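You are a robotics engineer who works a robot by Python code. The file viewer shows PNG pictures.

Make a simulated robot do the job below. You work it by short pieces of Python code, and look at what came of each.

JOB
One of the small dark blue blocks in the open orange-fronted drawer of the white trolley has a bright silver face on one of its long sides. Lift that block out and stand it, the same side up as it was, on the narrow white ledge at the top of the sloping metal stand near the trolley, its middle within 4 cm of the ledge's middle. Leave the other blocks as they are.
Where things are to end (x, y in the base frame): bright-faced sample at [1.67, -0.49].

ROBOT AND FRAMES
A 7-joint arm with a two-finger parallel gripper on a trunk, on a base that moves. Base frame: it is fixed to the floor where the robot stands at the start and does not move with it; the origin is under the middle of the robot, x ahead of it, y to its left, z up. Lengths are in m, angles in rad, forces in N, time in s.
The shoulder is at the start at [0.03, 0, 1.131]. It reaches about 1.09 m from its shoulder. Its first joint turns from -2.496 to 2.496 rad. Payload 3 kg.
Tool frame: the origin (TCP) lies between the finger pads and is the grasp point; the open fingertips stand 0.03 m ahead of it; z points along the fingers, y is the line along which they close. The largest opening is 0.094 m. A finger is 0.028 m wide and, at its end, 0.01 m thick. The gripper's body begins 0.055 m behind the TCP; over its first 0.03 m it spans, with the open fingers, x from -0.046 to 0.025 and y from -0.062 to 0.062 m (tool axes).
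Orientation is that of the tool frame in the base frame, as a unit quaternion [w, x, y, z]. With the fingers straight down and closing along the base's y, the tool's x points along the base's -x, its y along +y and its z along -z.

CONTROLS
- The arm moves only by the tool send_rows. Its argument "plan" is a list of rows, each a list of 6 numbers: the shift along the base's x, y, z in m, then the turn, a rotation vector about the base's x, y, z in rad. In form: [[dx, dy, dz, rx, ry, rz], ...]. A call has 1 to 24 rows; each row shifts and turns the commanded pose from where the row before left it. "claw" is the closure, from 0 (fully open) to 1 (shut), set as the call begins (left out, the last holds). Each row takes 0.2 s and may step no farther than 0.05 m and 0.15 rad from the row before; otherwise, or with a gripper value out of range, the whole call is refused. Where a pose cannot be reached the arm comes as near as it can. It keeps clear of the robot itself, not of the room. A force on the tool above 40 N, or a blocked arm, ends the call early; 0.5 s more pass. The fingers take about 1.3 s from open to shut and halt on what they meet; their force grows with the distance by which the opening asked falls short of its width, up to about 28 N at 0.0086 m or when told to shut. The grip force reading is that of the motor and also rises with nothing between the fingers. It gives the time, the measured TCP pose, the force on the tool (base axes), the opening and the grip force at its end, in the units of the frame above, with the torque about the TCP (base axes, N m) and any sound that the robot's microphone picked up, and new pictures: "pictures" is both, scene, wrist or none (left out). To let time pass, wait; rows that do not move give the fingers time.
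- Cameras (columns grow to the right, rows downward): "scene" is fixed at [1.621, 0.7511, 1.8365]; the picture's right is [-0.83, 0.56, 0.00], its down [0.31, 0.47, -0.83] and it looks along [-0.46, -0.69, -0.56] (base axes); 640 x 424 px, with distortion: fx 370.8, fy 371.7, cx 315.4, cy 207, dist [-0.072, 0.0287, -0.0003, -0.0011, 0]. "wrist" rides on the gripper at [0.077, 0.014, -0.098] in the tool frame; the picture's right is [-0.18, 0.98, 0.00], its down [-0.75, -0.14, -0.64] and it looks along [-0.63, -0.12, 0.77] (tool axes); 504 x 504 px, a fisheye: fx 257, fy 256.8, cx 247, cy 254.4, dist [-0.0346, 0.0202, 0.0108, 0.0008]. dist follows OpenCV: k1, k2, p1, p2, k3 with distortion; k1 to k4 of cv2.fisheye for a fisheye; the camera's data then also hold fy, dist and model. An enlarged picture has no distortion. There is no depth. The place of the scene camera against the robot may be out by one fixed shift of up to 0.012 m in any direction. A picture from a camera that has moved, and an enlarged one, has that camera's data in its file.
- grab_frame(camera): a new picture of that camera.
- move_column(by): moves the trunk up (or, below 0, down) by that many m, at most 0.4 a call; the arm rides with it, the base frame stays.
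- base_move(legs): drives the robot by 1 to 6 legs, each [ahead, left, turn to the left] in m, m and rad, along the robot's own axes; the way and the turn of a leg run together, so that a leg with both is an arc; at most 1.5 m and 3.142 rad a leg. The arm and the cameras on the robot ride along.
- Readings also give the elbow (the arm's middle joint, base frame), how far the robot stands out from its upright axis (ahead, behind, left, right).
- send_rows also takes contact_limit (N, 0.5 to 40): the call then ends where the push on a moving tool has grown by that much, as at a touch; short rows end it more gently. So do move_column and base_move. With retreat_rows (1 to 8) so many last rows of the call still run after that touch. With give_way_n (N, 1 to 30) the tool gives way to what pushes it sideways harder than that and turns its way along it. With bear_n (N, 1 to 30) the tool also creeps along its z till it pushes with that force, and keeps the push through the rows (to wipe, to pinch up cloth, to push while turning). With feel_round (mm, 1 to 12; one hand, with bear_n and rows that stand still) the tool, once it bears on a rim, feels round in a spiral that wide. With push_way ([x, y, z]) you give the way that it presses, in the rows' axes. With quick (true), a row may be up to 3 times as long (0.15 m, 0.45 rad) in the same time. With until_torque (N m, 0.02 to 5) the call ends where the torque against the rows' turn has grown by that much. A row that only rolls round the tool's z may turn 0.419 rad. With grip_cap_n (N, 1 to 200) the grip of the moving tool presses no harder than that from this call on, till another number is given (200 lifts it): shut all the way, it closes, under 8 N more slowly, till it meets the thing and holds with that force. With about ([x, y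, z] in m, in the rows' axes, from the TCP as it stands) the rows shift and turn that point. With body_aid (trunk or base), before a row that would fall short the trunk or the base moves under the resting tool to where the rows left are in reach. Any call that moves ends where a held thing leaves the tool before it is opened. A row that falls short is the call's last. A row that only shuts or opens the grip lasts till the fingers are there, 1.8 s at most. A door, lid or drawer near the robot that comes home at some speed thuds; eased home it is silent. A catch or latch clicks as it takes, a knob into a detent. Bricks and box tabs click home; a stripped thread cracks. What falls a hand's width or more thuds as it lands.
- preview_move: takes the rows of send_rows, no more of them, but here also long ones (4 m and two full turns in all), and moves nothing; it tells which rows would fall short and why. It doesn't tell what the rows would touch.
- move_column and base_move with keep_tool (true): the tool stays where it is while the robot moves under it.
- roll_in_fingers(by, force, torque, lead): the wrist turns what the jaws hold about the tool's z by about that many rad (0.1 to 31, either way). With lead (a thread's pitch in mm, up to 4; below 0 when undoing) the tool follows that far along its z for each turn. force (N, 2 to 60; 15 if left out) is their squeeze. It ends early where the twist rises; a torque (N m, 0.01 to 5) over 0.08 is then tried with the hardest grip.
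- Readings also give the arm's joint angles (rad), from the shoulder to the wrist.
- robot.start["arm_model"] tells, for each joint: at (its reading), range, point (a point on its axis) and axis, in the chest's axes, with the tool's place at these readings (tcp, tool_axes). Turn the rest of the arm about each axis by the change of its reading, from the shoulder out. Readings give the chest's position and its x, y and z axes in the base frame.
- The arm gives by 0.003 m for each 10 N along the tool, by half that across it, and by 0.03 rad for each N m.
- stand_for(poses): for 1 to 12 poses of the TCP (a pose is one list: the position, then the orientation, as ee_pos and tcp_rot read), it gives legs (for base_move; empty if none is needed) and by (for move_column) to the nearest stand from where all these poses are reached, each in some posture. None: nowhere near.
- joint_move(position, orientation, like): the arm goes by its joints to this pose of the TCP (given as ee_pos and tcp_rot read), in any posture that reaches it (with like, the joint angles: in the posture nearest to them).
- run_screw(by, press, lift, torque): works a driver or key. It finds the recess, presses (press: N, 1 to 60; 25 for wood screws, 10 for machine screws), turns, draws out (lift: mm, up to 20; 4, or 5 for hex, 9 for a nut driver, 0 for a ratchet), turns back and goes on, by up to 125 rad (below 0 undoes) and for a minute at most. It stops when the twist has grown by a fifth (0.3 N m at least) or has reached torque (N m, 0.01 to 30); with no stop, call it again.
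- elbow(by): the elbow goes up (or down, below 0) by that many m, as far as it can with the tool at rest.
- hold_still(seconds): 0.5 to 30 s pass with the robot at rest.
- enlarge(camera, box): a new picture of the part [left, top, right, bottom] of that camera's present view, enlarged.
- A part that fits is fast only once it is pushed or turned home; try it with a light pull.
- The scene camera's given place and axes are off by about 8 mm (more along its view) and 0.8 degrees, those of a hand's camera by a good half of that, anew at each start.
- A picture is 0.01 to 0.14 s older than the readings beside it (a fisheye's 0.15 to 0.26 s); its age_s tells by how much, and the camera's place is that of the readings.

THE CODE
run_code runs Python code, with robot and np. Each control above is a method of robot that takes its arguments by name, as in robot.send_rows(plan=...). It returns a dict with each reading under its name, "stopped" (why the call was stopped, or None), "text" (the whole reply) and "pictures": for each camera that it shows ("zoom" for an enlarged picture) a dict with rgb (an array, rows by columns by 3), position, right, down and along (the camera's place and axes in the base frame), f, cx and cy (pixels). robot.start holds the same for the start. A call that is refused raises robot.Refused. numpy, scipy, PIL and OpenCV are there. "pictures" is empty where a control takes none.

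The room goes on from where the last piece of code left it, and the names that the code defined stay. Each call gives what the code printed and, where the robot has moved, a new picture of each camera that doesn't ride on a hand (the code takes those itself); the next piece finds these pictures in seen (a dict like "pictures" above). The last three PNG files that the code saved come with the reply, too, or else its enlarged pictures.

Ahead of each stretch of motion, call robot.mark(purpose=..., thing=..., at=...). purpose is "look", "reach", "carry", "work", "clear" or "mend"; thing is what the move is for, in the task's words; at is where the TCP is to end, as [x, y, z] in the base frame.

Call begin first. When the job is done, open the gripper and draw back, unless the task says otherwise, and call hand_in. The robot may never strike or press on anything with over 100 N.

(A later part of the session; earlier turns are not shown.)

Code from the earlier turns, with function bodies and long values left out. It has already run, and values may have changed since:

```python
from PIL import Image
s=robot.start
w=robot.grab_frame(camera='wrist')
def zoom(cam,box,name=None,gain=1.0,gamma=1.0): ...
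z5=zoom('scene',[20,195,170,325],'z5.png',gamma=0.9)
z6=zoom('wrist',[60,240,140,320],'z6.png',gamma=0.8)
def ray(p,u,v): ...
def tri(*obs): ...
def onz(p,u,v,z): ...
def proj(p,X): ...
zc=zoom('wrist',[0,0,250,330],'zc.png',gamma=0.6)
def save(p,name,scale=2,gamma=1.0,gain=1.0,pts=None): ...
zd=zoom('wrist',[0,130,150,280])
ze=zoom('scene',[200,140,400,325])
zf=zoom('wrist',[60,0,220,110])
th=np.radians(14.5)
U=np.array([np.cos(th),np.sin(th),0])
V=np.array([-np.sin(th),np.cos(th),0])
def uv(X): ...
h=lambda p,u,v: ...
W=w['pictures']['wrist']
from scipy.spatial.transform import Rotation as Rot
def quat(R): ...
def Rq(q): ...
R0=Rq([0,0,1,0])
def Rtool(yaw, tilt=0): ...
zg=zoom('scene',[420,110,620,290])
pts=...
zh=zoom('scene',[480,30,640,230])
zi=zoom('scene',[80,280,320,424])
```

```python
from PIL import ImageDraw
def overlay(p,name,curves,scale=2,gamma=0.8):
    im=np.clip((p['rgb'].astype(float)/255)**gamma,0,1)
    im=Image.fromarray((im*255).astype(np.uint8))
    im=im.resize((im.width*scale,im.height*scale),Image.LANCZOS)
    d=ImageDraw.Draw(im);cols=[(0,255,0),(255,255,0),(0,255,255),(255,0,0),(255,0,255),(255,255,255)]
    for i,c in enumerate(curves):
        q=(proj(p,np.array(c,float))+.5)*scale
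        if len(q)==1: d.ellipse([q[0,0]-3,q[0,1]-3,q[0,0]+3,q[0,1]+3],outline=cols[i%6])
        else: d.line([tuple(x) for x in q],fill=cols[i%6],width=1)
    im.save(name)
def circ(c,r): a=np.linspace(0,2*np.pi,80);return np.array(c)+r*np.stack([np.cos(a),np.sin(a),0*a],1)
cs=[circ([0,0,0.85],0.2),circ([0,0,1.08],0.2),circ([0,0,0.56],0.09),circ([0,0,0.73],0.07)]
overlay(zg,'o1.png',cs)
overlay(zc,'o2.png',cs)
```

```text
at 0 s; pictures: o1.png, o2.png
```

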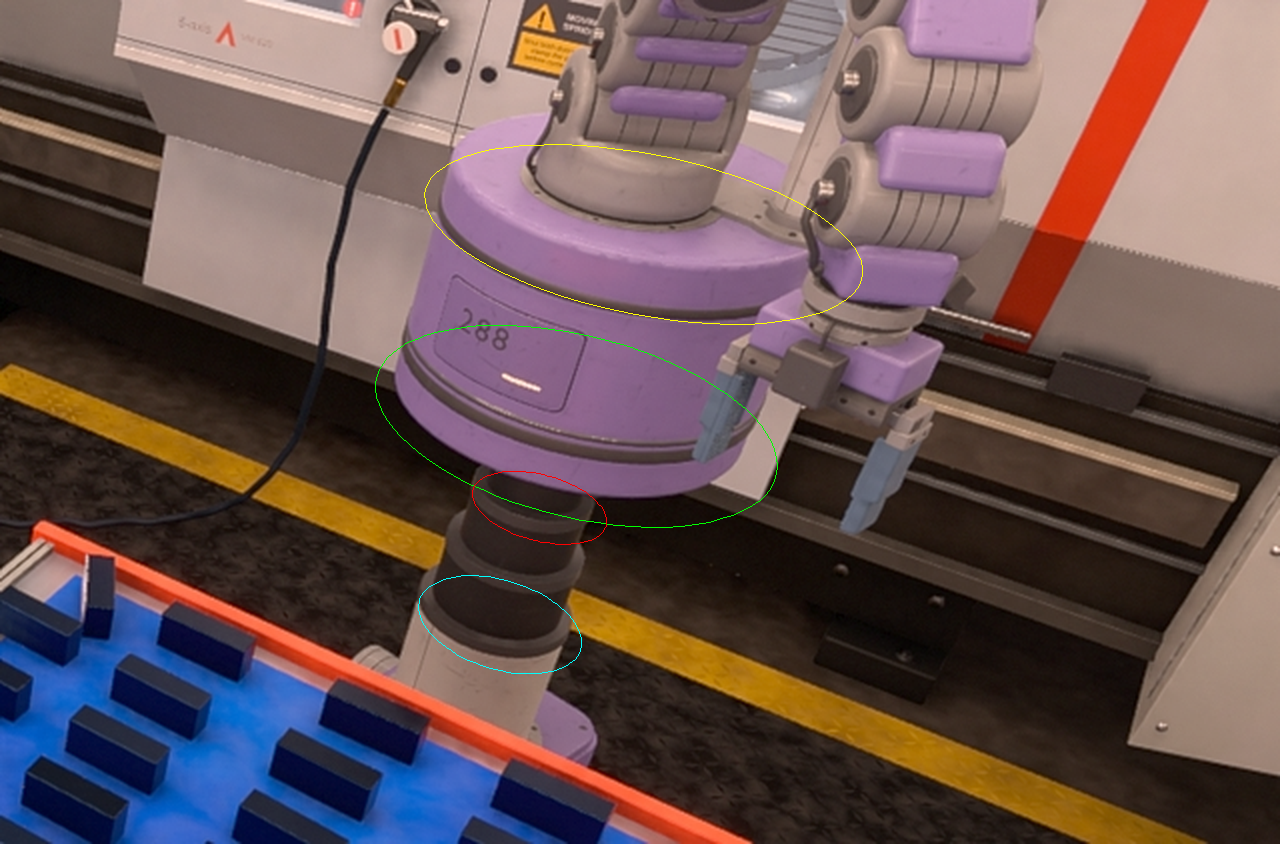

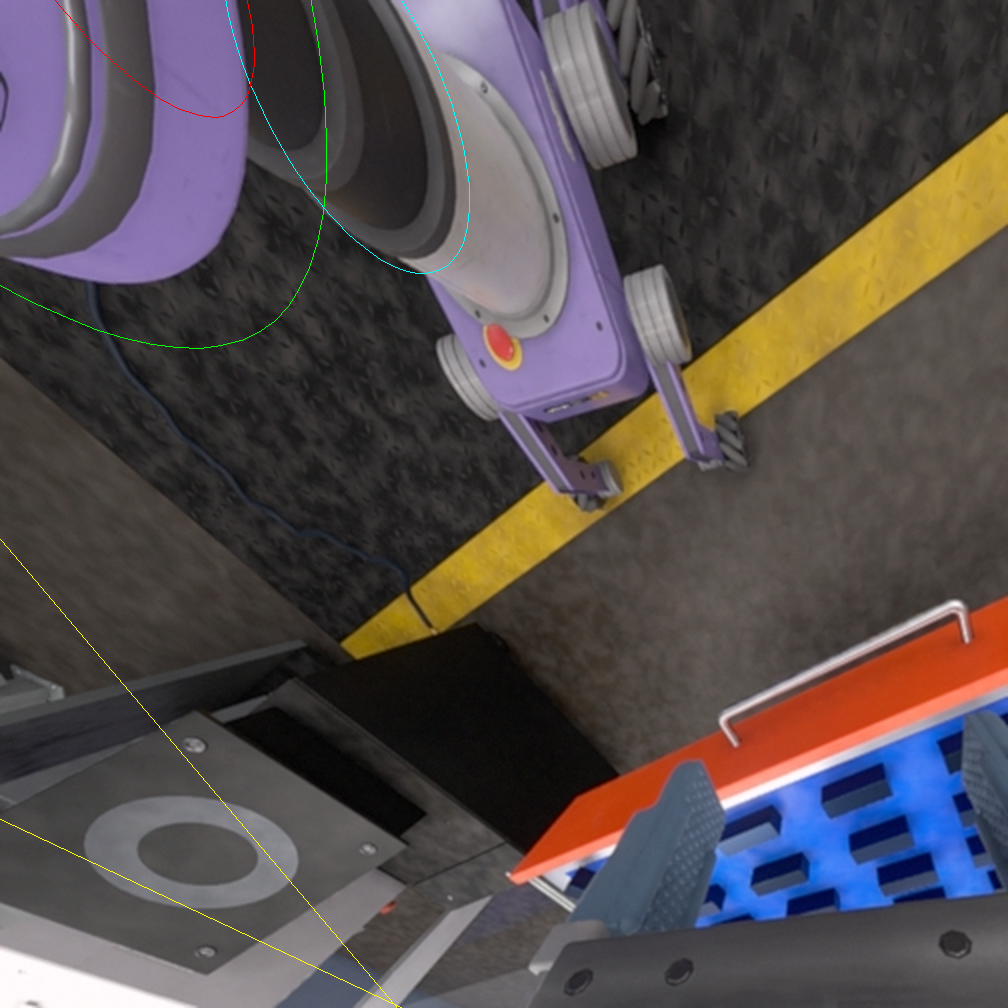

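```python
zj=zoom('scene',[385,224,420,252]); save(zj,'zj.png',2,1.0)
for a in [(118,365),(190,510),(385,685),(520,740),(560,810),(650,825)]: print('cable',uv(onz(*h(zf,*a),0.01)))
from scipy.interpolate import CubicSpline
def mkrows(P,Ra=None,Rb=None,vmax=0.042,wmax=0.13,nmin=3,rot_span=(0,1)):
    """eased rows along a Bezier curve with control points P, turning Ra->Rb on the way"""
    from math import comb
    P=np.array(P,float);k=len(P)-1
    t=np.linspace(0,1,400)[:,None]
    C=sum(comb(k,i)*t**i*(1-t)**(k-i)*P[i] for i in range(k+1))
    L=np.r_[0,np.cumsum(np.linalg.norm(np.diff(C,axis=0),axis=1))]
    rv=np.zeros(3) if Ra is None else Rot.from_matrix(Rb@Ra.T).as_rotvec()
    for n in range(nmin,25):
        i=np.arange(n)+.5
        wgt=np.minimum(1,np.minimum(i,n-i)/2.5);sg=np.r_[0,np.cumsum(wgt)]/wgt.sum()
        X=np.stack([np.interp(sg*L[-1],L,C[:,j]) for j in range(3)],1)
        sr=np.clip((sg-rot_span[0])/(rot_span[1]-rot_span[0]),0,1)
        rows=np.c_[np.diff(X,axis=0),np.diff(sr)[:,None]*rv]
        if np.linalg.norm(rows[:,:3],axis=1).max()<=vmax and np.linalg.norm(rows[:,3:],axis=1).max()<=wmax: break
    return rows.round(5).tolist()
p0=np.array(s['ee_pos'])
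B=np.array([0.7065,-0.009,0.929])
rows1=mkrows([p0,[0.68,0.06,1.17],[B[0],B[1],1.02]],R0,Rtool(44.5))
print(len(rows1));print(robot.preview_move(plan=rows1+[[0,0,-0.045,0,0,0],[0,0,-0.045,0,0,0]])['text'])
for z in (0.88,0.93,1.0,1.05):
  for x in (0.70,0.73,0.76,0.79):
    print(z,x,robot.preview_move(plan=[list(np.array([x,0,z])-p0)+[0,0,-0.8]])['text'][:160].replace('\n',' | '))
```

```text
cable [-0.4683 -0.8845  0.01  ]
cable [-0.3592 -1.0004  0.01  ]
cable [-0.0915 -0.9885  0.01  ]
cable [ 0.0806 -0.841   0.01  ]
cable [ 0.2021 -0.9021  0.01  ]
cable [ 0.3121 -0.7428  0.01  ]
15
every row is in reach
0.88 0.7 every row is in reach
0.88 0.73 every row is in reach
0.88 0.76 would fall short: row 1 (row 1: joint 2 at its end (1 is at the shoulder); short by 0.013 m and 0.017 rad; the last pose is in reach with the trunk moved by -0.
0.88 0.79 would fall short: row 1 (row 1: joint 2 at its end (1 is at the shoulder); short by 0.059 m and 0.087 rad; no clear posture reaches the last pose from here; it 
0.93 0.7 every row is in reach
0.93 0.73 every row is in reach
0.93 0.76 every row is in reach
0.93 0.79 would fall short: row 1 (row 1: the arm can't take that pose from this posture; short by 0.046 m and 0.07 rad; no clear posture reaches the last pose from here;
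1.0 0.7 every row is in reach
1.0 0.73 every row is in reach
1.0 0.76 every row is in reach
1.0 0.79 would fall short: row 1 (row 1: the arm can't take that pose from this posture; short by 0.038 m and 0.052 rad; no clear posture reaches the last pose from here
1.05 0.7 every row is in reach
1.05 0.73 every row is in reach
1.05 0.76 every row is in reach
1.05 0.79 would fall short: row 1 (row 1: the arm can't take that pose from this posture; short by 0.04 m and 0.052 rad; no clear posture reaches the last pose from here;
at 0 s; pictures: scene, zj.png
```

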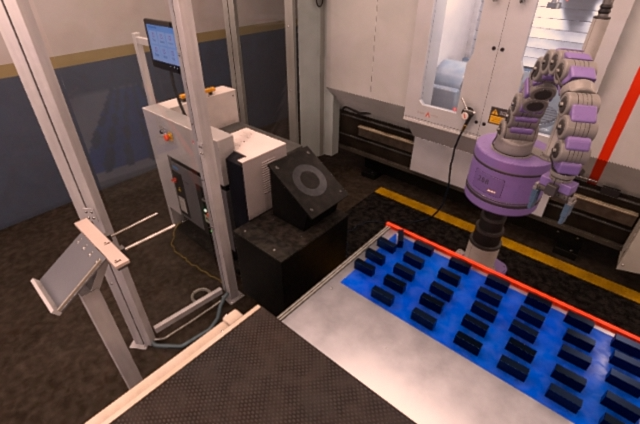

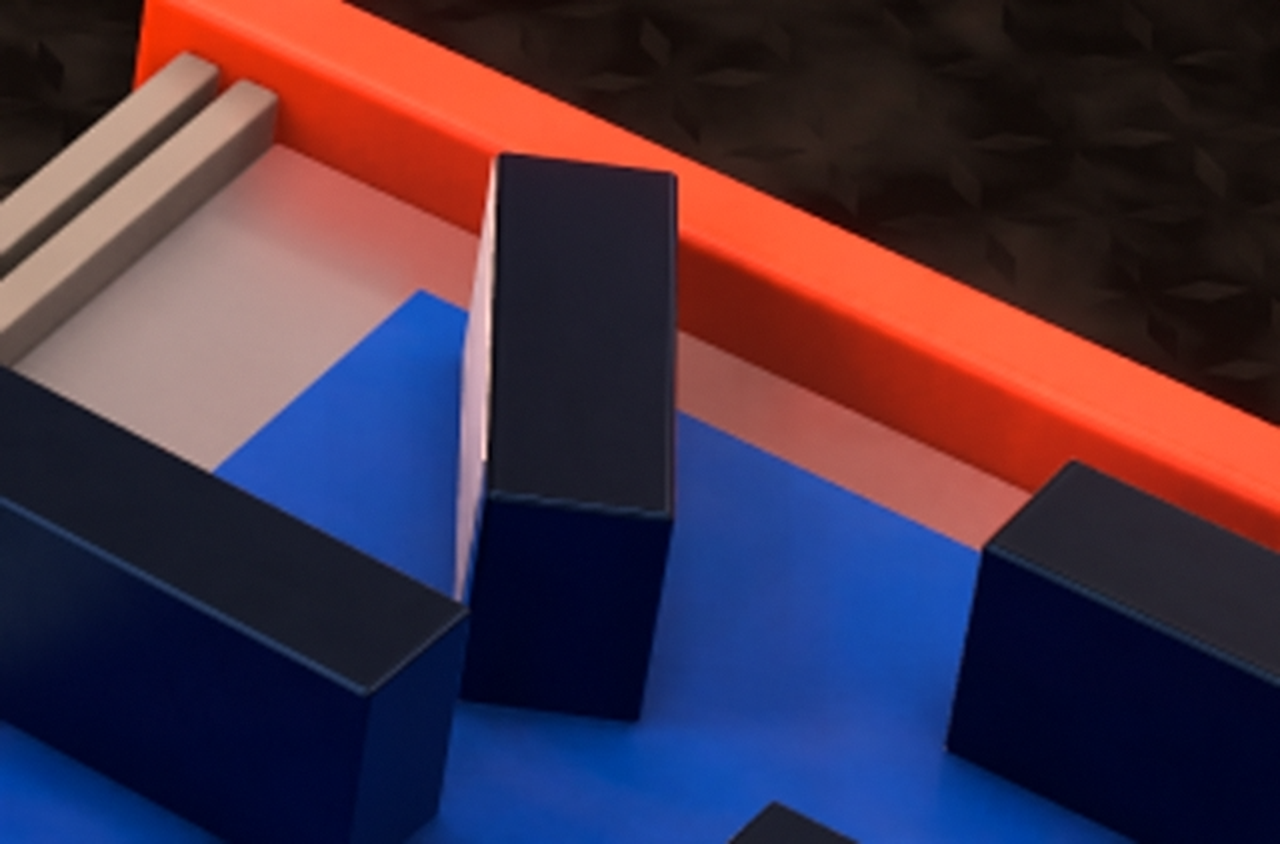

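```python
robot.mark(purpose='reach',thing='dark blue block with the bright silver face',at=[0.7065,-0.009,0.933])
r=robot.send_rows(plan=rows1,claw=0.42,pictures='wrist')
print(r['text'])
W1=r['pictures']['wrist'];save(W1,'w1.png',2,0.8)
zk=zoom('wrist',[170,110,370,310]);save(zk,'zk.png',2,0.8)
zl=zoom('scene',[355,180,455,260]);save(zl,'zl.png',2,0.8)
```

```text
time: 4.2
ee_pos: [0.7047, -0.0126, 1.0197]
tcp_rot: [0.0, -0.38, 0.925, 0.0]
wrist_force: [0.6, 0.8, -1.2]
moment: [-0.03, 0.01, 0.01]
grip_width: 0.055
grip_force: 0.1
joint angles: [-0.302, 0.408, 0.248, 0.176, -0.164, 0.387, -0.887]
elbow: [0.4926, -0.004, 1.3817]
joints allow a turn about the tool's z of: [4.014, -2.269]
trunk travel left (down, up): [-0.222, 0.168]
robot x, y, heading: [-0.0016, -0.0029, 0.001]
stands out: [0.762, 0.265, 0.24, 0.235]
chest position: [0.0198, 0.0099, 1.2201]
chest axes: [[0.9999, -0.0001, -0.0162], [0.0, 1.0, -0.0082], [0.0162, 0.0082, 0.9998]]
at 4 s; pictures: scene, w1.png, zk.png, zl.png
```

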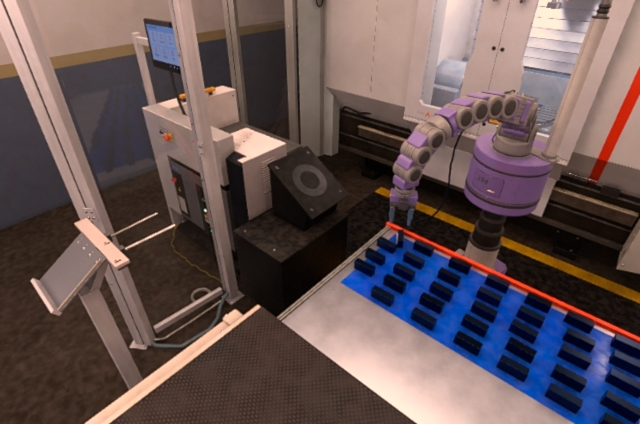

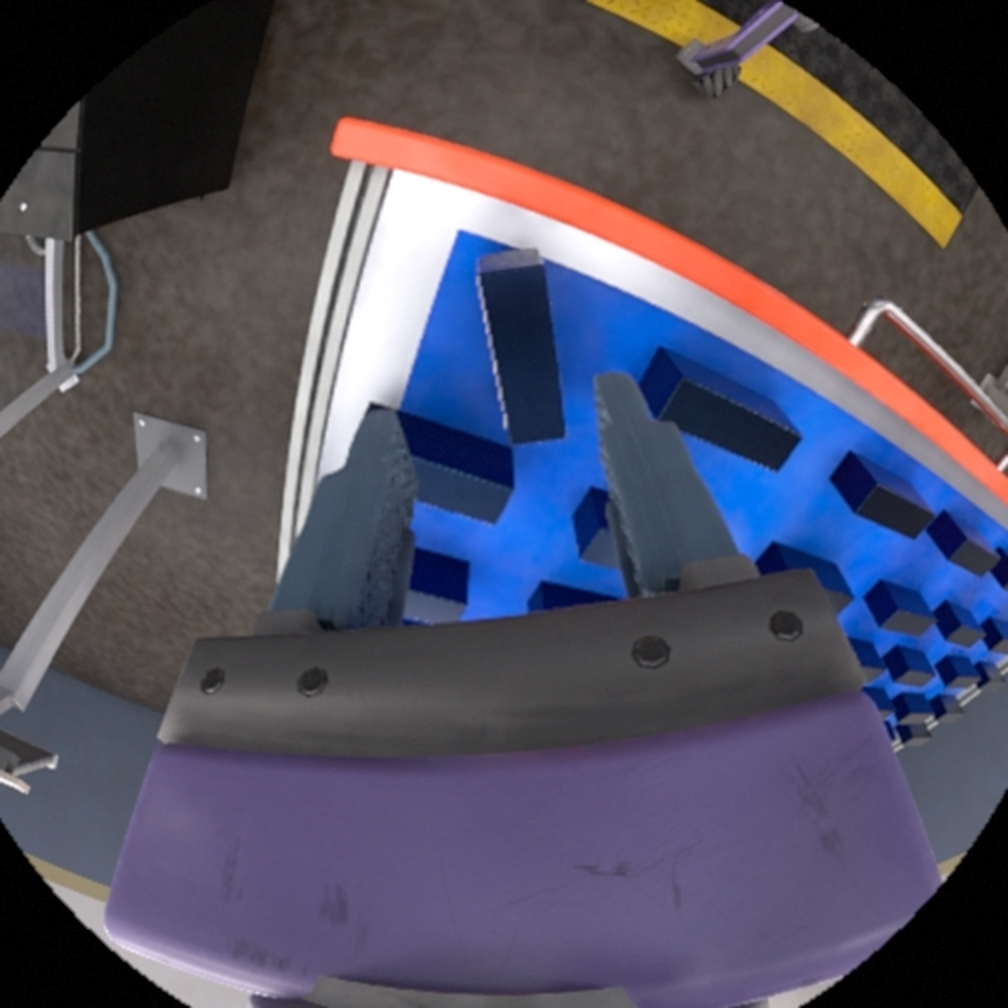

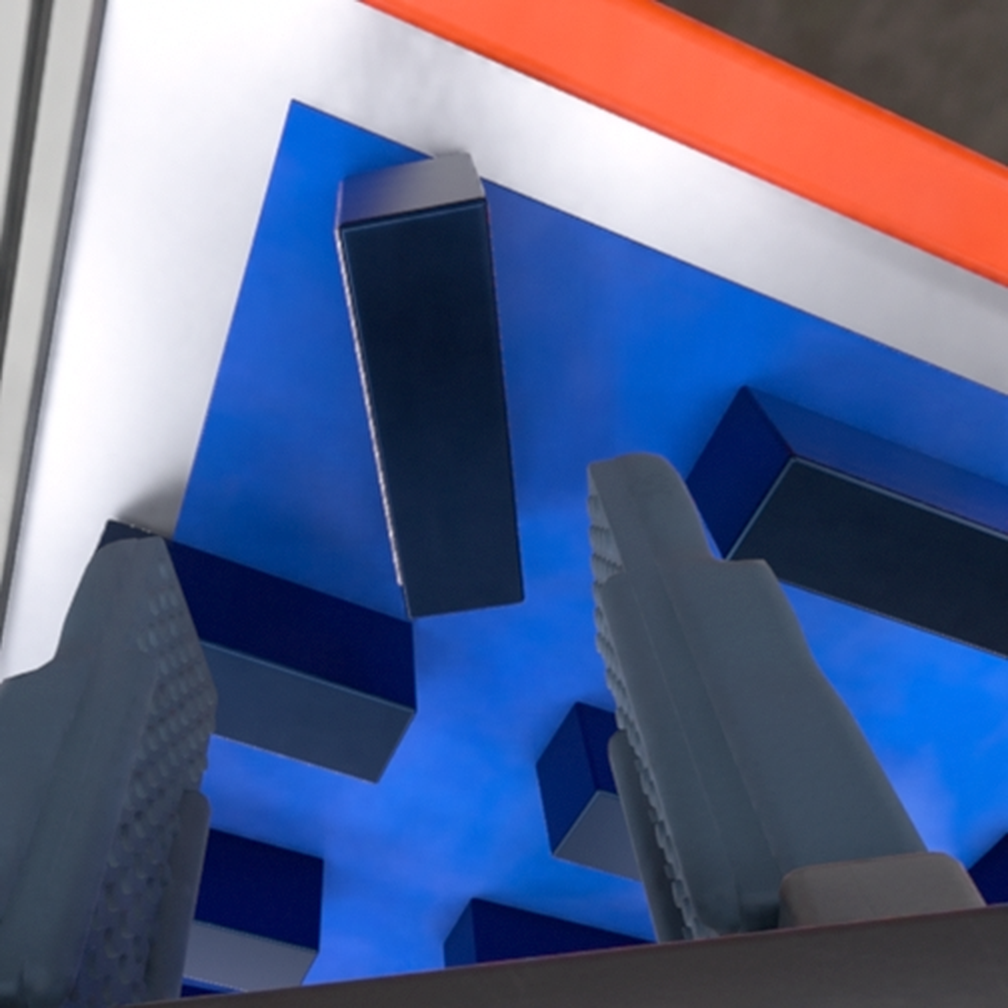

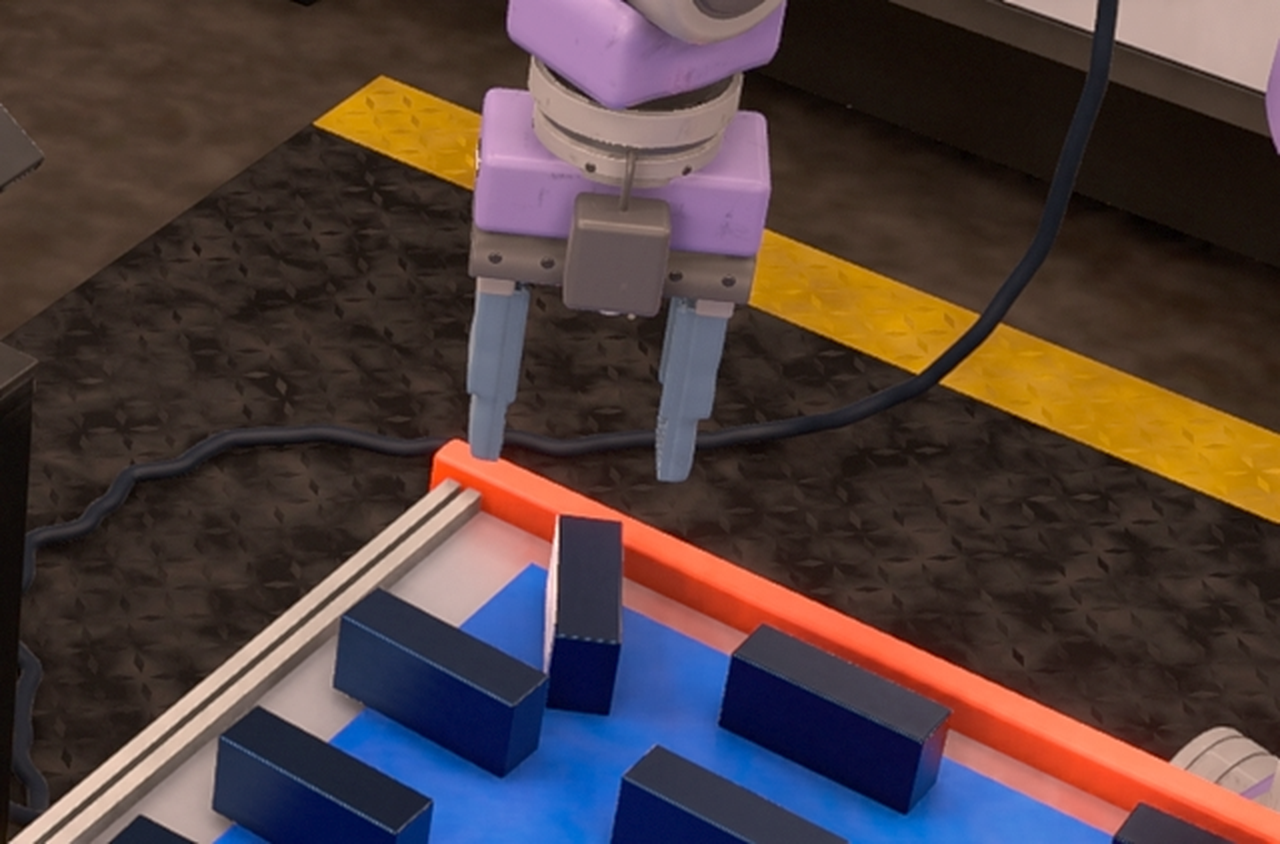

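```python
cs=[]
for n,a,b,c in [('a',(339,228),(499,153),(255,292)),('b',(486,196),(678,174),(265,266)),('c',(524,601),(673,518),None),('d',(412,617),(487,496),None),('mat',(292,99),(421,290),(260,238))]:
    obs=[h(zk,*a),h(zj,*b)]
    X,e=tri(*obs);print(n,X,e,'| wrist-only',tri(h(zk,*a),(z6,*c)) if c else '', '| onz',onz(*h(zk,*a),0.929))
    cs.append(onz(*h(zk,*a),0.929))
cs=np.array(cs[:4]);print(cs.mean(0),np.degrees(np.arctan2(*(cs[2]+cs[3]-cs[0]-cs[1])[1::-1])),np.linalg.norm(cs[1]-cs[0]),np.linalg.norm(cs[2]-cs[1]))
for z in (0.885,0.89,0.895,0.9): print(z,onz(*h(zk,343,181),z),onz(*h(zk,469,153),z))
zm=zoom('wrist',[0,340,70,410]);save(zm,'zm.png',2,0.8)
zn=zoom('wrist',[0,20,170,270]);save(zn,'zn.png',2,0.6)
overlay(zl,'o1.png',[[np.array(r['ee_pos'])+Rq(r['tcp_rot'])@np.array([x,sg*y,0.03]) for x,y in [(-.014,.0275),(.014,.0275),(.014,.0375),(-.014,.0375),(-.014,.0275)]] for sg in (1,-1)])
```

```text
a [ 0.6848 -0.039   0.9287] [0.0061, 0.0061] | wrist-only (array([ 0.6813, -0.0341,  0.9346]), [0.0018, 0.0018]) | onz [ 0.6809 -0.0343  0.929 ]
b [ 0.6676 -0.0221  0.9295] [0.0063, 0.0063] | wrist-only (array([ 0.6645, -0.0174,  0.9349]), [0.002, 0.002]) | onz [ 0.6635 -0.0172  0.929 ]
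c [0.7225 0.0311 0.931 ] [0.006, 0.006] | wrist-only  | onz [0.7195 0.0367 0.929 ]
d [0.7392 0.0144 0.9302] [0.0062, 0.0062] | wrist-only  | onz [0.7358 0.0197 0.929 ]
mat [ 0.679  -0.0539  0.8925] [0.006, 0.006] | wrist-only (array([ 0.676 , -0.0483,  0.9004]), [0.0022, 0.0022]) | onz [ 0.6696 -0.0503  0.929 ]
[0.6999 0.0012 0.929 ] 44.23674183692101 0.02440693218876259 0.07774702313237201
0.885 [ 0.6827 -0.0333  0.885 ] [ 0.6648 -0.0157  0.885 ]
0.89 [ 0.6818 -0.0338  0.89  ] [ 0.6642 -0.0165  0.89  ]
0.895 [ 0.6809 -0.0343  0.895 ] [ 0.6637 -0.0174  0.895 ]
0.9 [ 0.68   -0.0348  0.9   ] [ 0.6632 -0.0183  0.9   ]
at 4 s; pictures: zm.png, zn.png, o1.png
```

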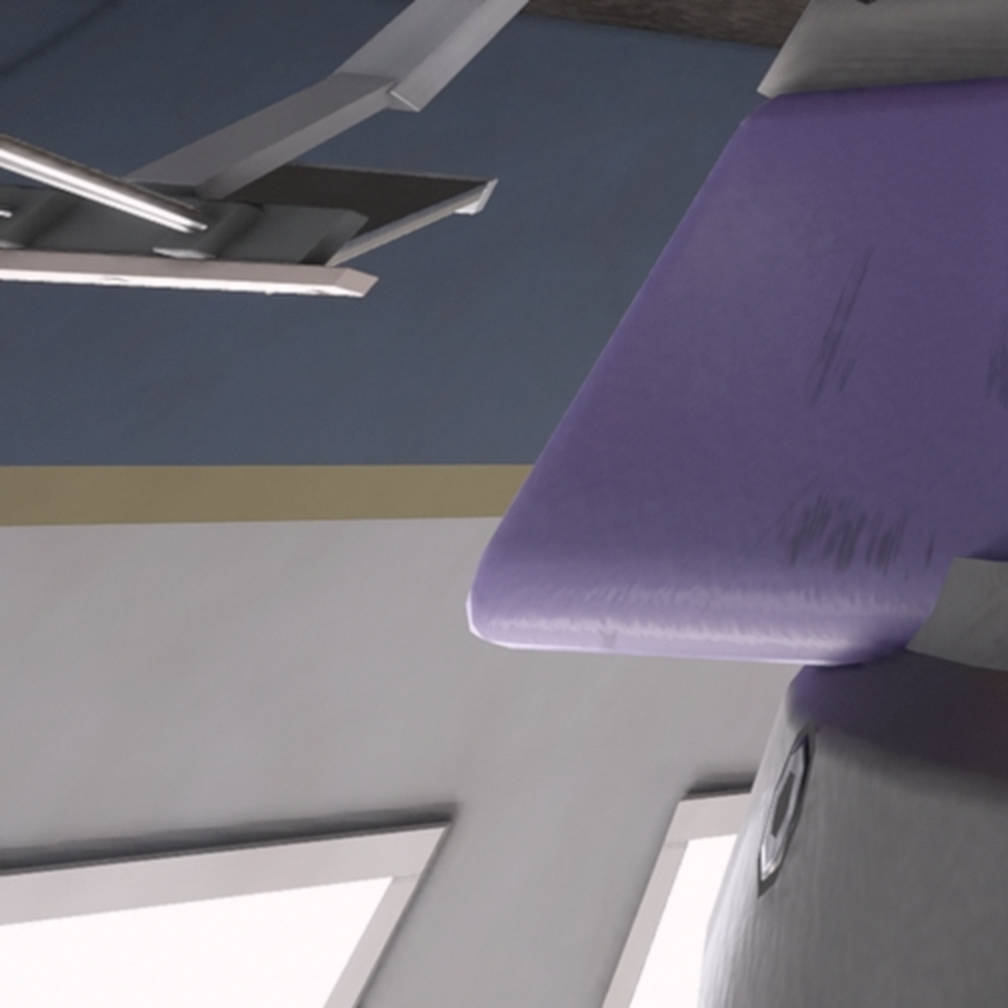

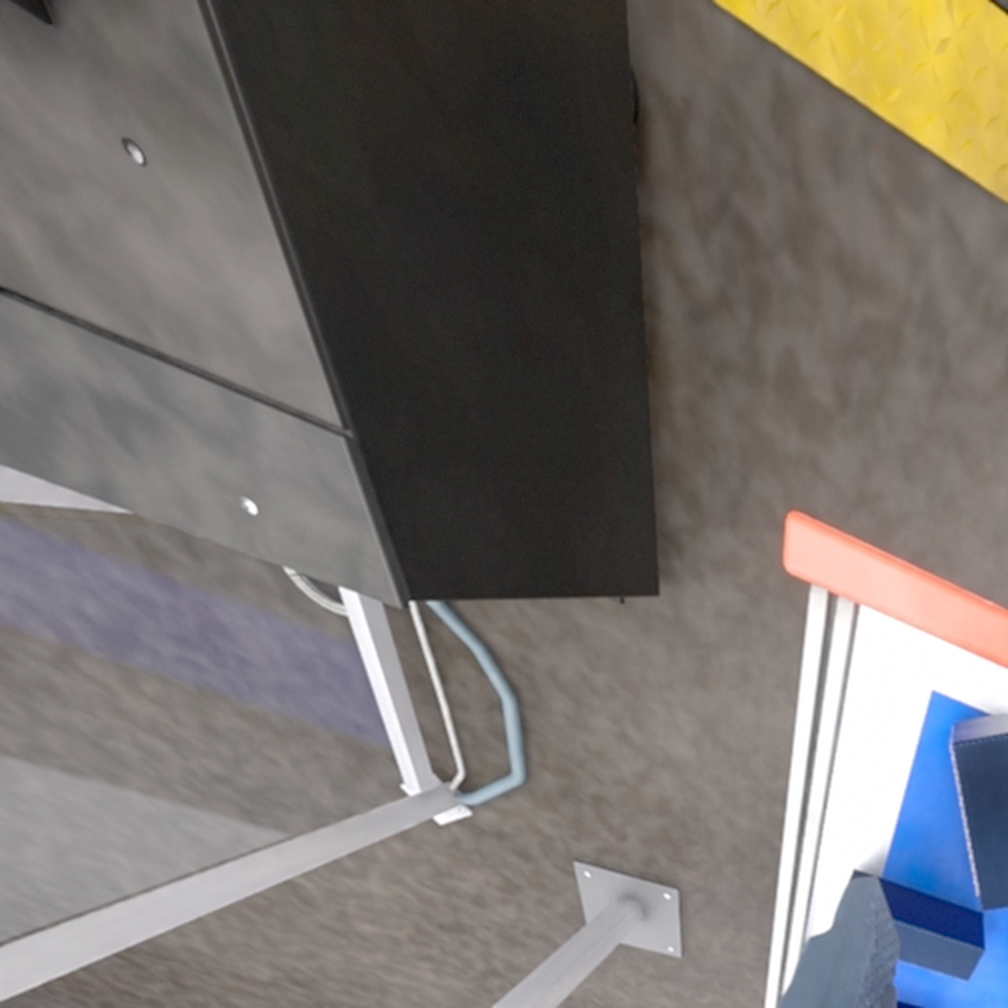

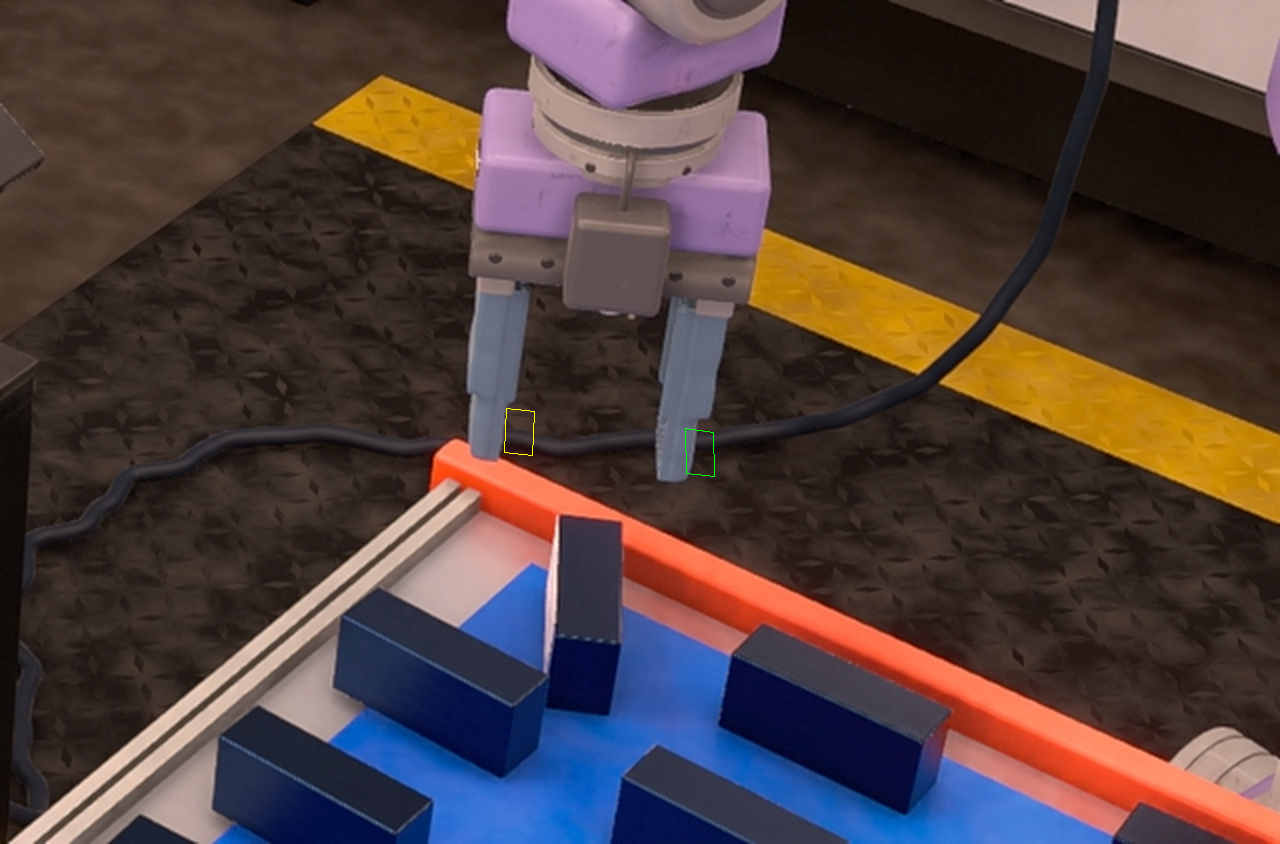

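```python
def fingers(r):
    g=r['grip_width']/2
    return [[np.array(r['ee_pos'])+Rq(r['tcp_rot'])@np.array([x,sg*y,z]) for x,y,z in [(-.014,g,-0.01),(-.014,g,.03),(.014,g,.03),(.014,g,-0.01),(.014,g,.03),(.014,g+.01,.03),(-.014,g+.01,.03),(-.014,g,.03)]] for sg in (1,-1)]
overlay(zk,'o1.png',fingers(r))
print('ledge near corner',tri(h(zm,318,284),(z5,439,210)),'far corner',tri(h(zm,364,297),(z5,394,236)))
for n,a in [('box far bottom',(658,594)),('box mid bottom',(628,20))]: print(n,uv(onz(*h(zn,*a),0.03)))
for a in [(574,862),(679,890),(681,957),(512,700),(520,775)]: print('floor',uv(onz(*h(zn,*a),0.0)))
X,e=tri(h(zn,404,608),h(ze,556,556));print('box far top',uv(X),e)
print('orange',uv(onz(*h(zn,790,513),0.91)),uv(onz(*h(zn,783,570),0.91)),'rail',uv(onz(*h(zn,768,1000),0.905)))
r1=r
```

```text
ledge near corner (array([ 1.6303, -0.3347,  1.0199]), [0.0056, 0.0056]) far corner (array([ 1.6758, -0.3138,  1.0226]), [0.0045, 0.0045])
box far bottom [ 0.8024 -0.7492  0.03  ]
box mid bottom [ 0.2645 -0.7431  0.03  ]
floor [ 1.4906 -1.019   0.    ]
floor [ 1.4888 -0.757   0.    ]
floor [ 1.7474 -0.7626  0.    ]
floor [ 1.1055 -1.073   0.    ]
floor [ 1.2791 -1.0972  0.    ]
box far top [ 0.8132 -0.7545  0.5244] [0.0016, 0.0016]
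orange [ 0.6066 -0.2747  0.91  ] [ 0.6218 -0.2756  0.91  ] rail [ 0.8432 -0.2671  0.905 ]
at 4 s; pictures: o1.png
```

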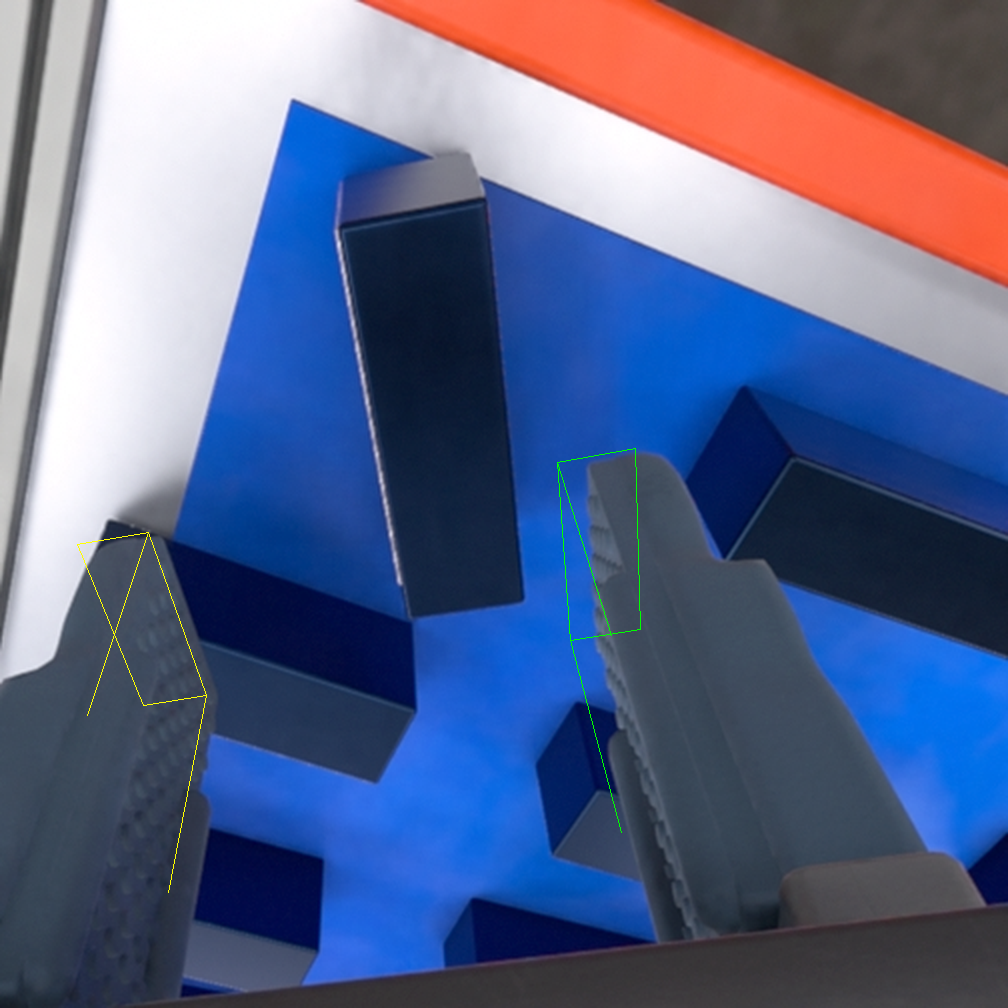

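```python
G=np.array([0.7005,-0.0015,0.934])
robot.mark(purpose='reach',thing='dark blue block with the bright silver face',at=G.tolist())
p=np.array(r['ee_pos'])
rows=mkrows([p,[G[0],G[1],1.0],[G[0],G[1],0.98],G],Rq(r['tcp_rot']),Rtool(44.3),vmax=0.022)
r=robot.send_rows(plan=rows,pictures='wrist')
print(r['text'])
zk2=zoom('wrist',[170,130,350,310]);save(zk2,'zk.png',2,0.8)
zl2=zoom('scene',[370,205,430,255]);save(zl2,'zl.png',2,0.8)
```

```text
time: 5.9
ee_pos: [0.701, -0.0023, 0.9344]
tcp_rot: [-0.001, -0.38, 0.925, 0.001]
wrist_force: [-0.6, 0.3, 0.6]
moment: [0.04, -0.03, 0.03]
grip_width: 0.055
grip_force: 0.0
joint angles: [-0.335, 0.464, 0.258, 0.169, -0.087, 0.346, -0.911]
elbow: [0.5059, 0.0119, 1.3182]
joints allow a turn about the tool's z of: [4.014, -2.269]
trunk travel left (down, up): [-0.222, 0.168]
robot x, y, heading: [-0.0016, -0.0029, 0.001]
stands out: [0.758, 0.265, 0.241, 0.235]
chest position: [0.02, 0.0102, 1.2203]
chest axes: [[0.9999, -0.0001, -0.0164], [-0.0001, 1.0, -0.0085], [0.0164, 0.0085, 0.9998]]
at 6 s; pictures: scene, zk.png, zl.png
```

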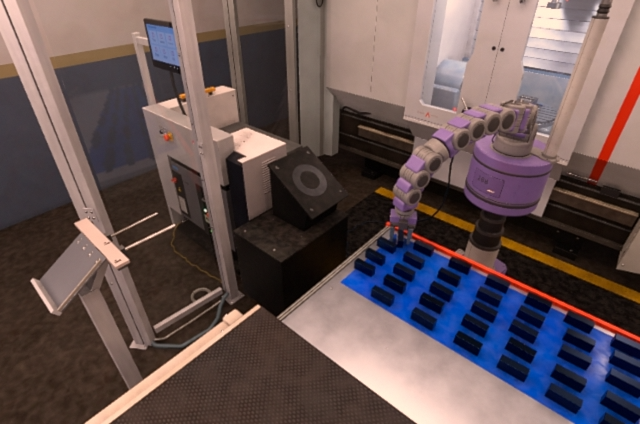

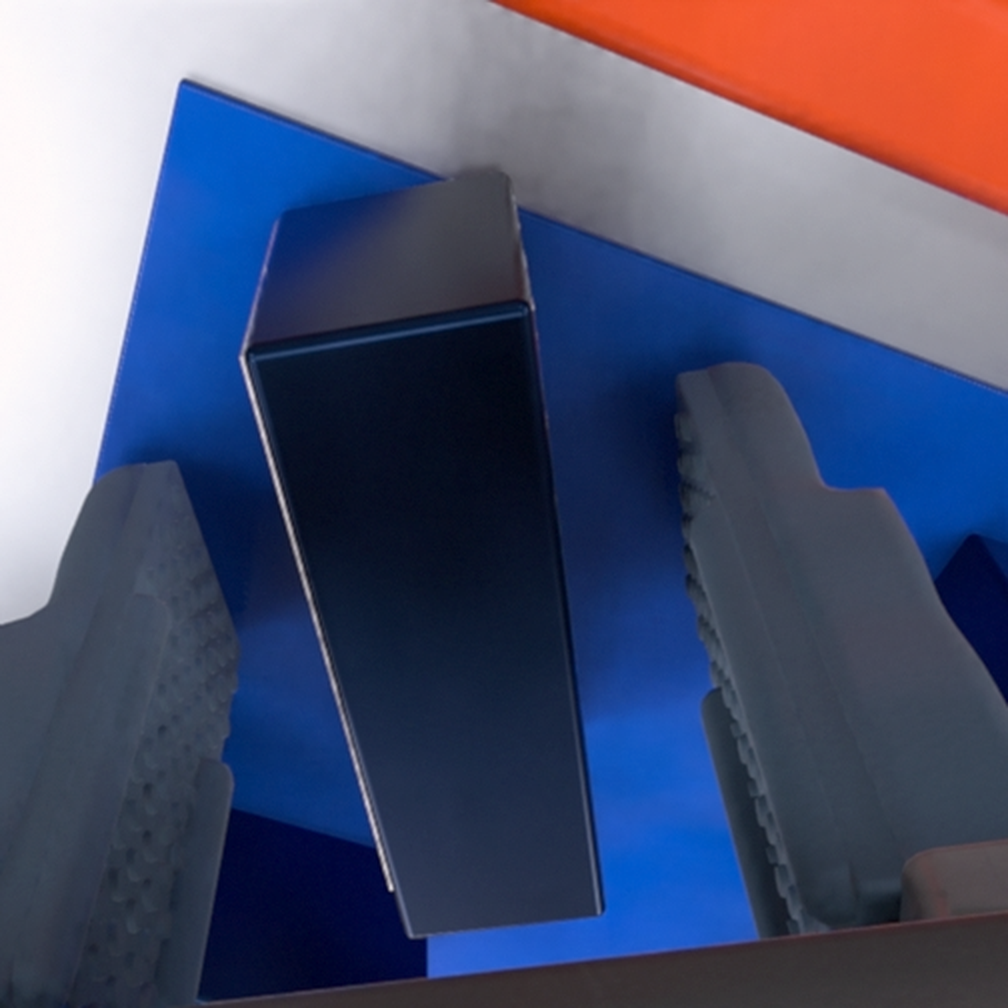

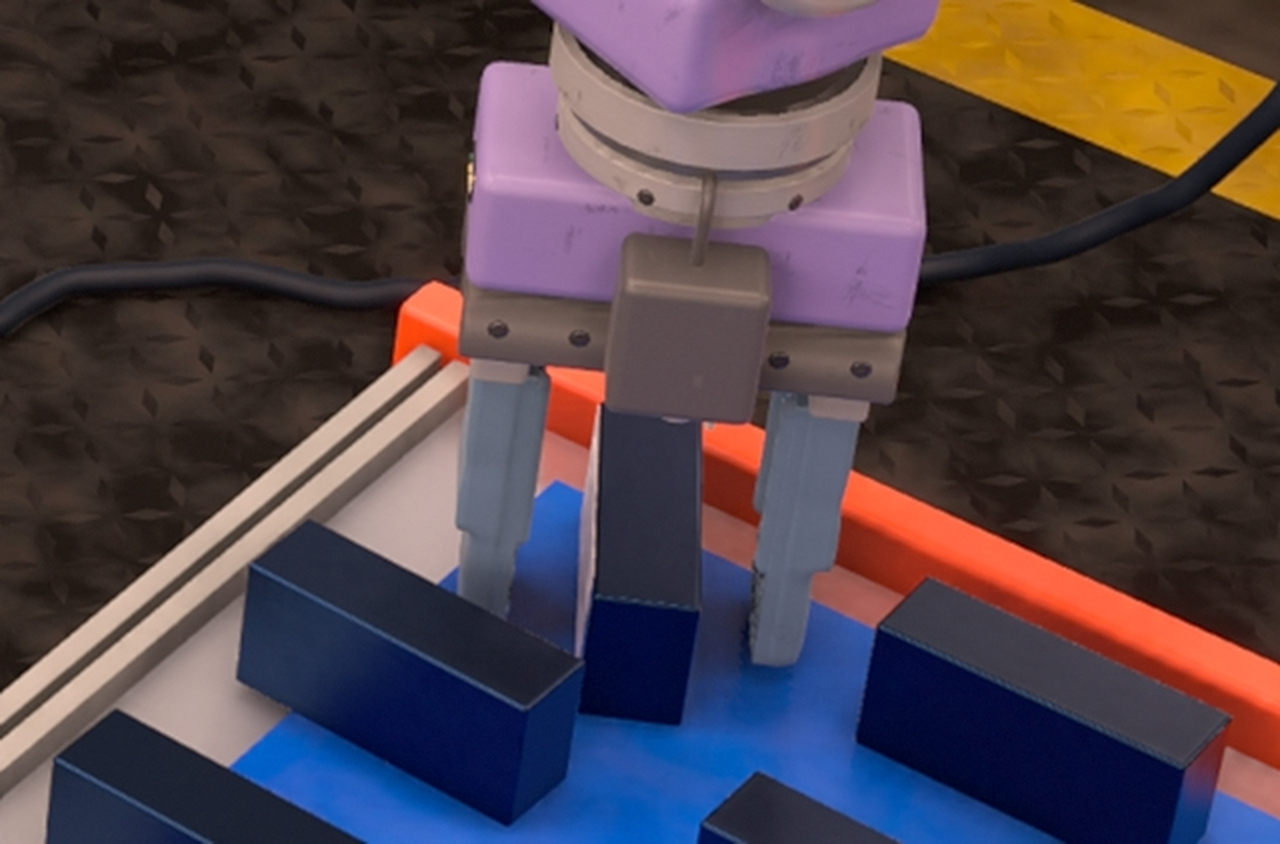

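```python
for n,a,b in [('a',(339,228),(245,352)),('b',(486,196),(531,301)),('c',(524,601),(604,915)),('d',(412,617),(410,939)),('mat',(292,99),(181,82))]:
    print(n,tri(h(zk,*a),h(zk2,*b)))
robot.mark(purpose='reach',thing='dark blue block with the bright silver face',at=G.tolist())
r=robot.send_rows(plan=[[0,0,0,0,0,0]],claw=1.0,pictures='wrist')
print(r['text']); rg=r
zk3=zoom('wrist',[170,130,350,310]);save(zk3,'zk.png',2,0.8)
```

```text
a (array([ 0.6806, -0.0336,  0.9303]), [0.0009, 0.0009])
b (array([ 0.662 , -0.0182,  0.9373]), [0.0009, 0.0009])
c (array([0.7172, 0.0351, 0.9335]), [0.0007, 0.0007])
d (array([0.7331, 0.0183, 0.9338]), [0.0006, 0.0006])
mat (array([ 0.6757, -0.0482,  0.8917]), [0.001, 0.001])
time: 6.8
ee_pos: [0.7006, -0.002, 0.9347]
tcp_rot: [0.003, -0.377, 0.926, 0.002]
wrist_force: [0.4, 0.5, 0.0]
mean force: [-0.08, 0.2, -0.03]
moment: [-0.02, 0.03, -0.01]
grip_width: 0.0281
grip_force: 28.3
joint angles: [-0.335, 0.463, 0.26, 0.173, -0.087, 0.342, -0.906]
elbow: [0.5021, 0.0093, 1.3178]
joints allow a turn about the tool's z of: [4.014, -2.269]
trunk travel left (down, up): [-0.222, 0.168]
robot x, y, heading: [-0.0016, -0.0029, 0.001]
stands out: [0.757, 0.265, 0.241, 0.235]
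chest position: [0.0198, 0.0102, 1.2203]
chest axes: [[0.9999, -0.0001, -0.0162], [0.0, 1.0, -0.0085], [0.0162, 0.0085, 0.9998]]
at 7 s; pictures: scene, zk.png
```

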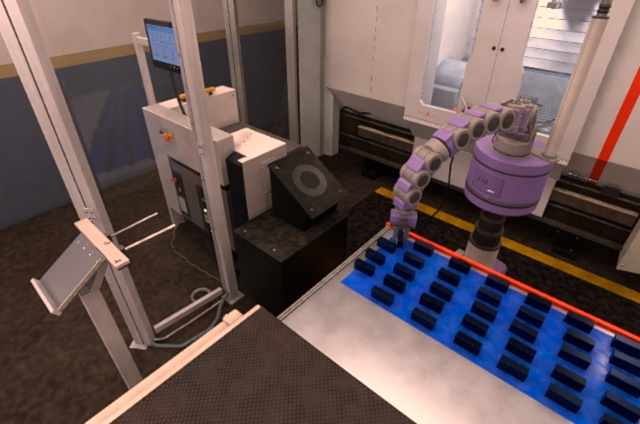

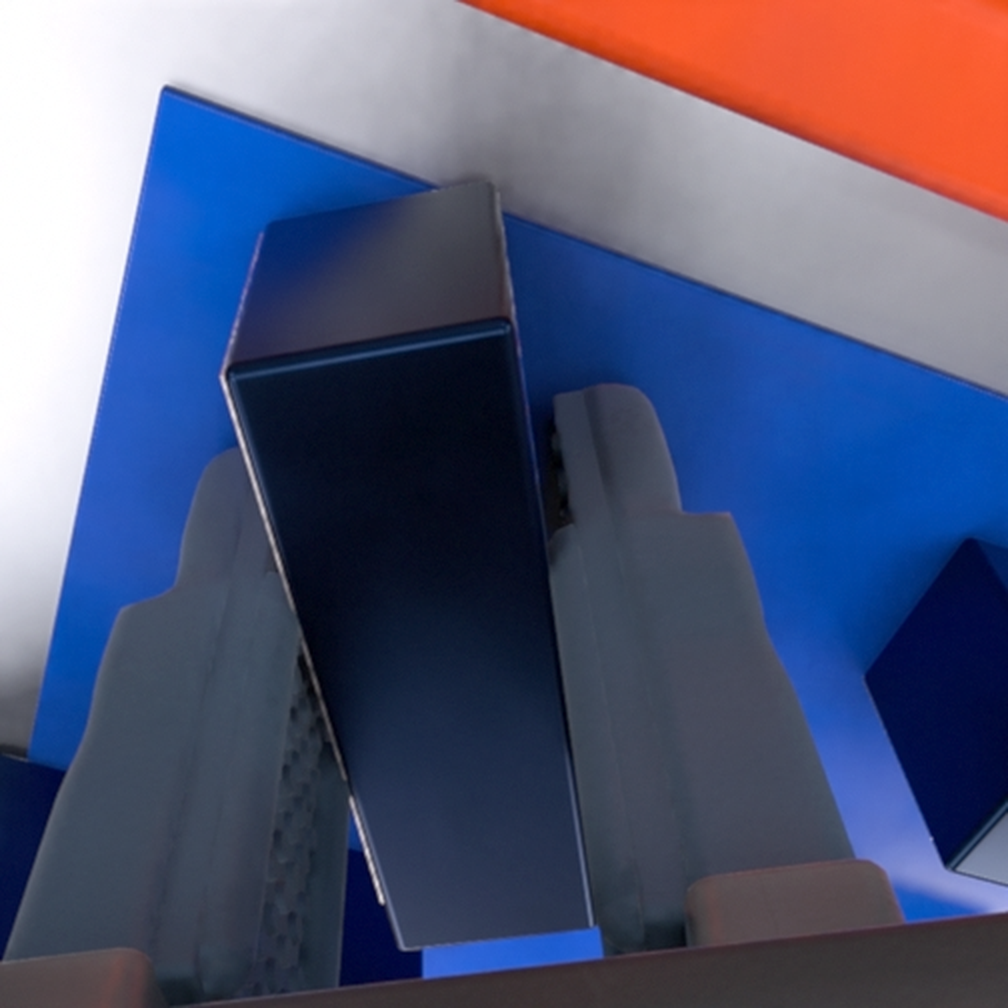

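```python
robot.mark(purpose='carry',thing='dark blue block with the bright silver face',at=[1.67,-0.49,1.06])
r=robot.move_column(by=0.14)
print(r['text'])
W2=robot.grab_frame(camera='wrist')['pictures']['wrist'];save(W2,'w2.png',2,0.7)
zk4=zoom('wrist',[170,130,350,310]);save(zk4,'zk.png',2,0.8)
zl3=zoom('scene',[350,90,600,280]);overlay(zl3,'zl.png',[circ([0.015,0.005,1.01],0.175)])
```

```text
time: 9.4
ee_pos: [0.7001, -0.0, 1.0729]
tcp_rot: [0.003, -0.378, 0.926, 0.002]
wrist_force: [-0.6, 0.3, -1.2]
moment: [0.03, -0.01, -0.01]
grip_width: 0.0281
grip_force: 28.5
joint angles: [-0.353, 0.457, 0.274, 0.176, -0.099, 0.34, -0.911]
elbow: [0.4998, 0.0112, 1.4552]
trunk travel left (down, up): [-0.362, 0.028]
robot x, y, heading: [-0.0016, -0.0029, 0.001]
stands out: [0.756, 0.265, 0.242, 0.235]
chest position: [0.0209, 0.0107, 1.3569]
chest axes: [[0.9999, -0.0001, -0.0165], [0.0, 1.0, -0.0085], [0.0165, 0.0085, 0.9998]]
at 9 s; pictures: scene, w2.png, zk.png, zl.png
```

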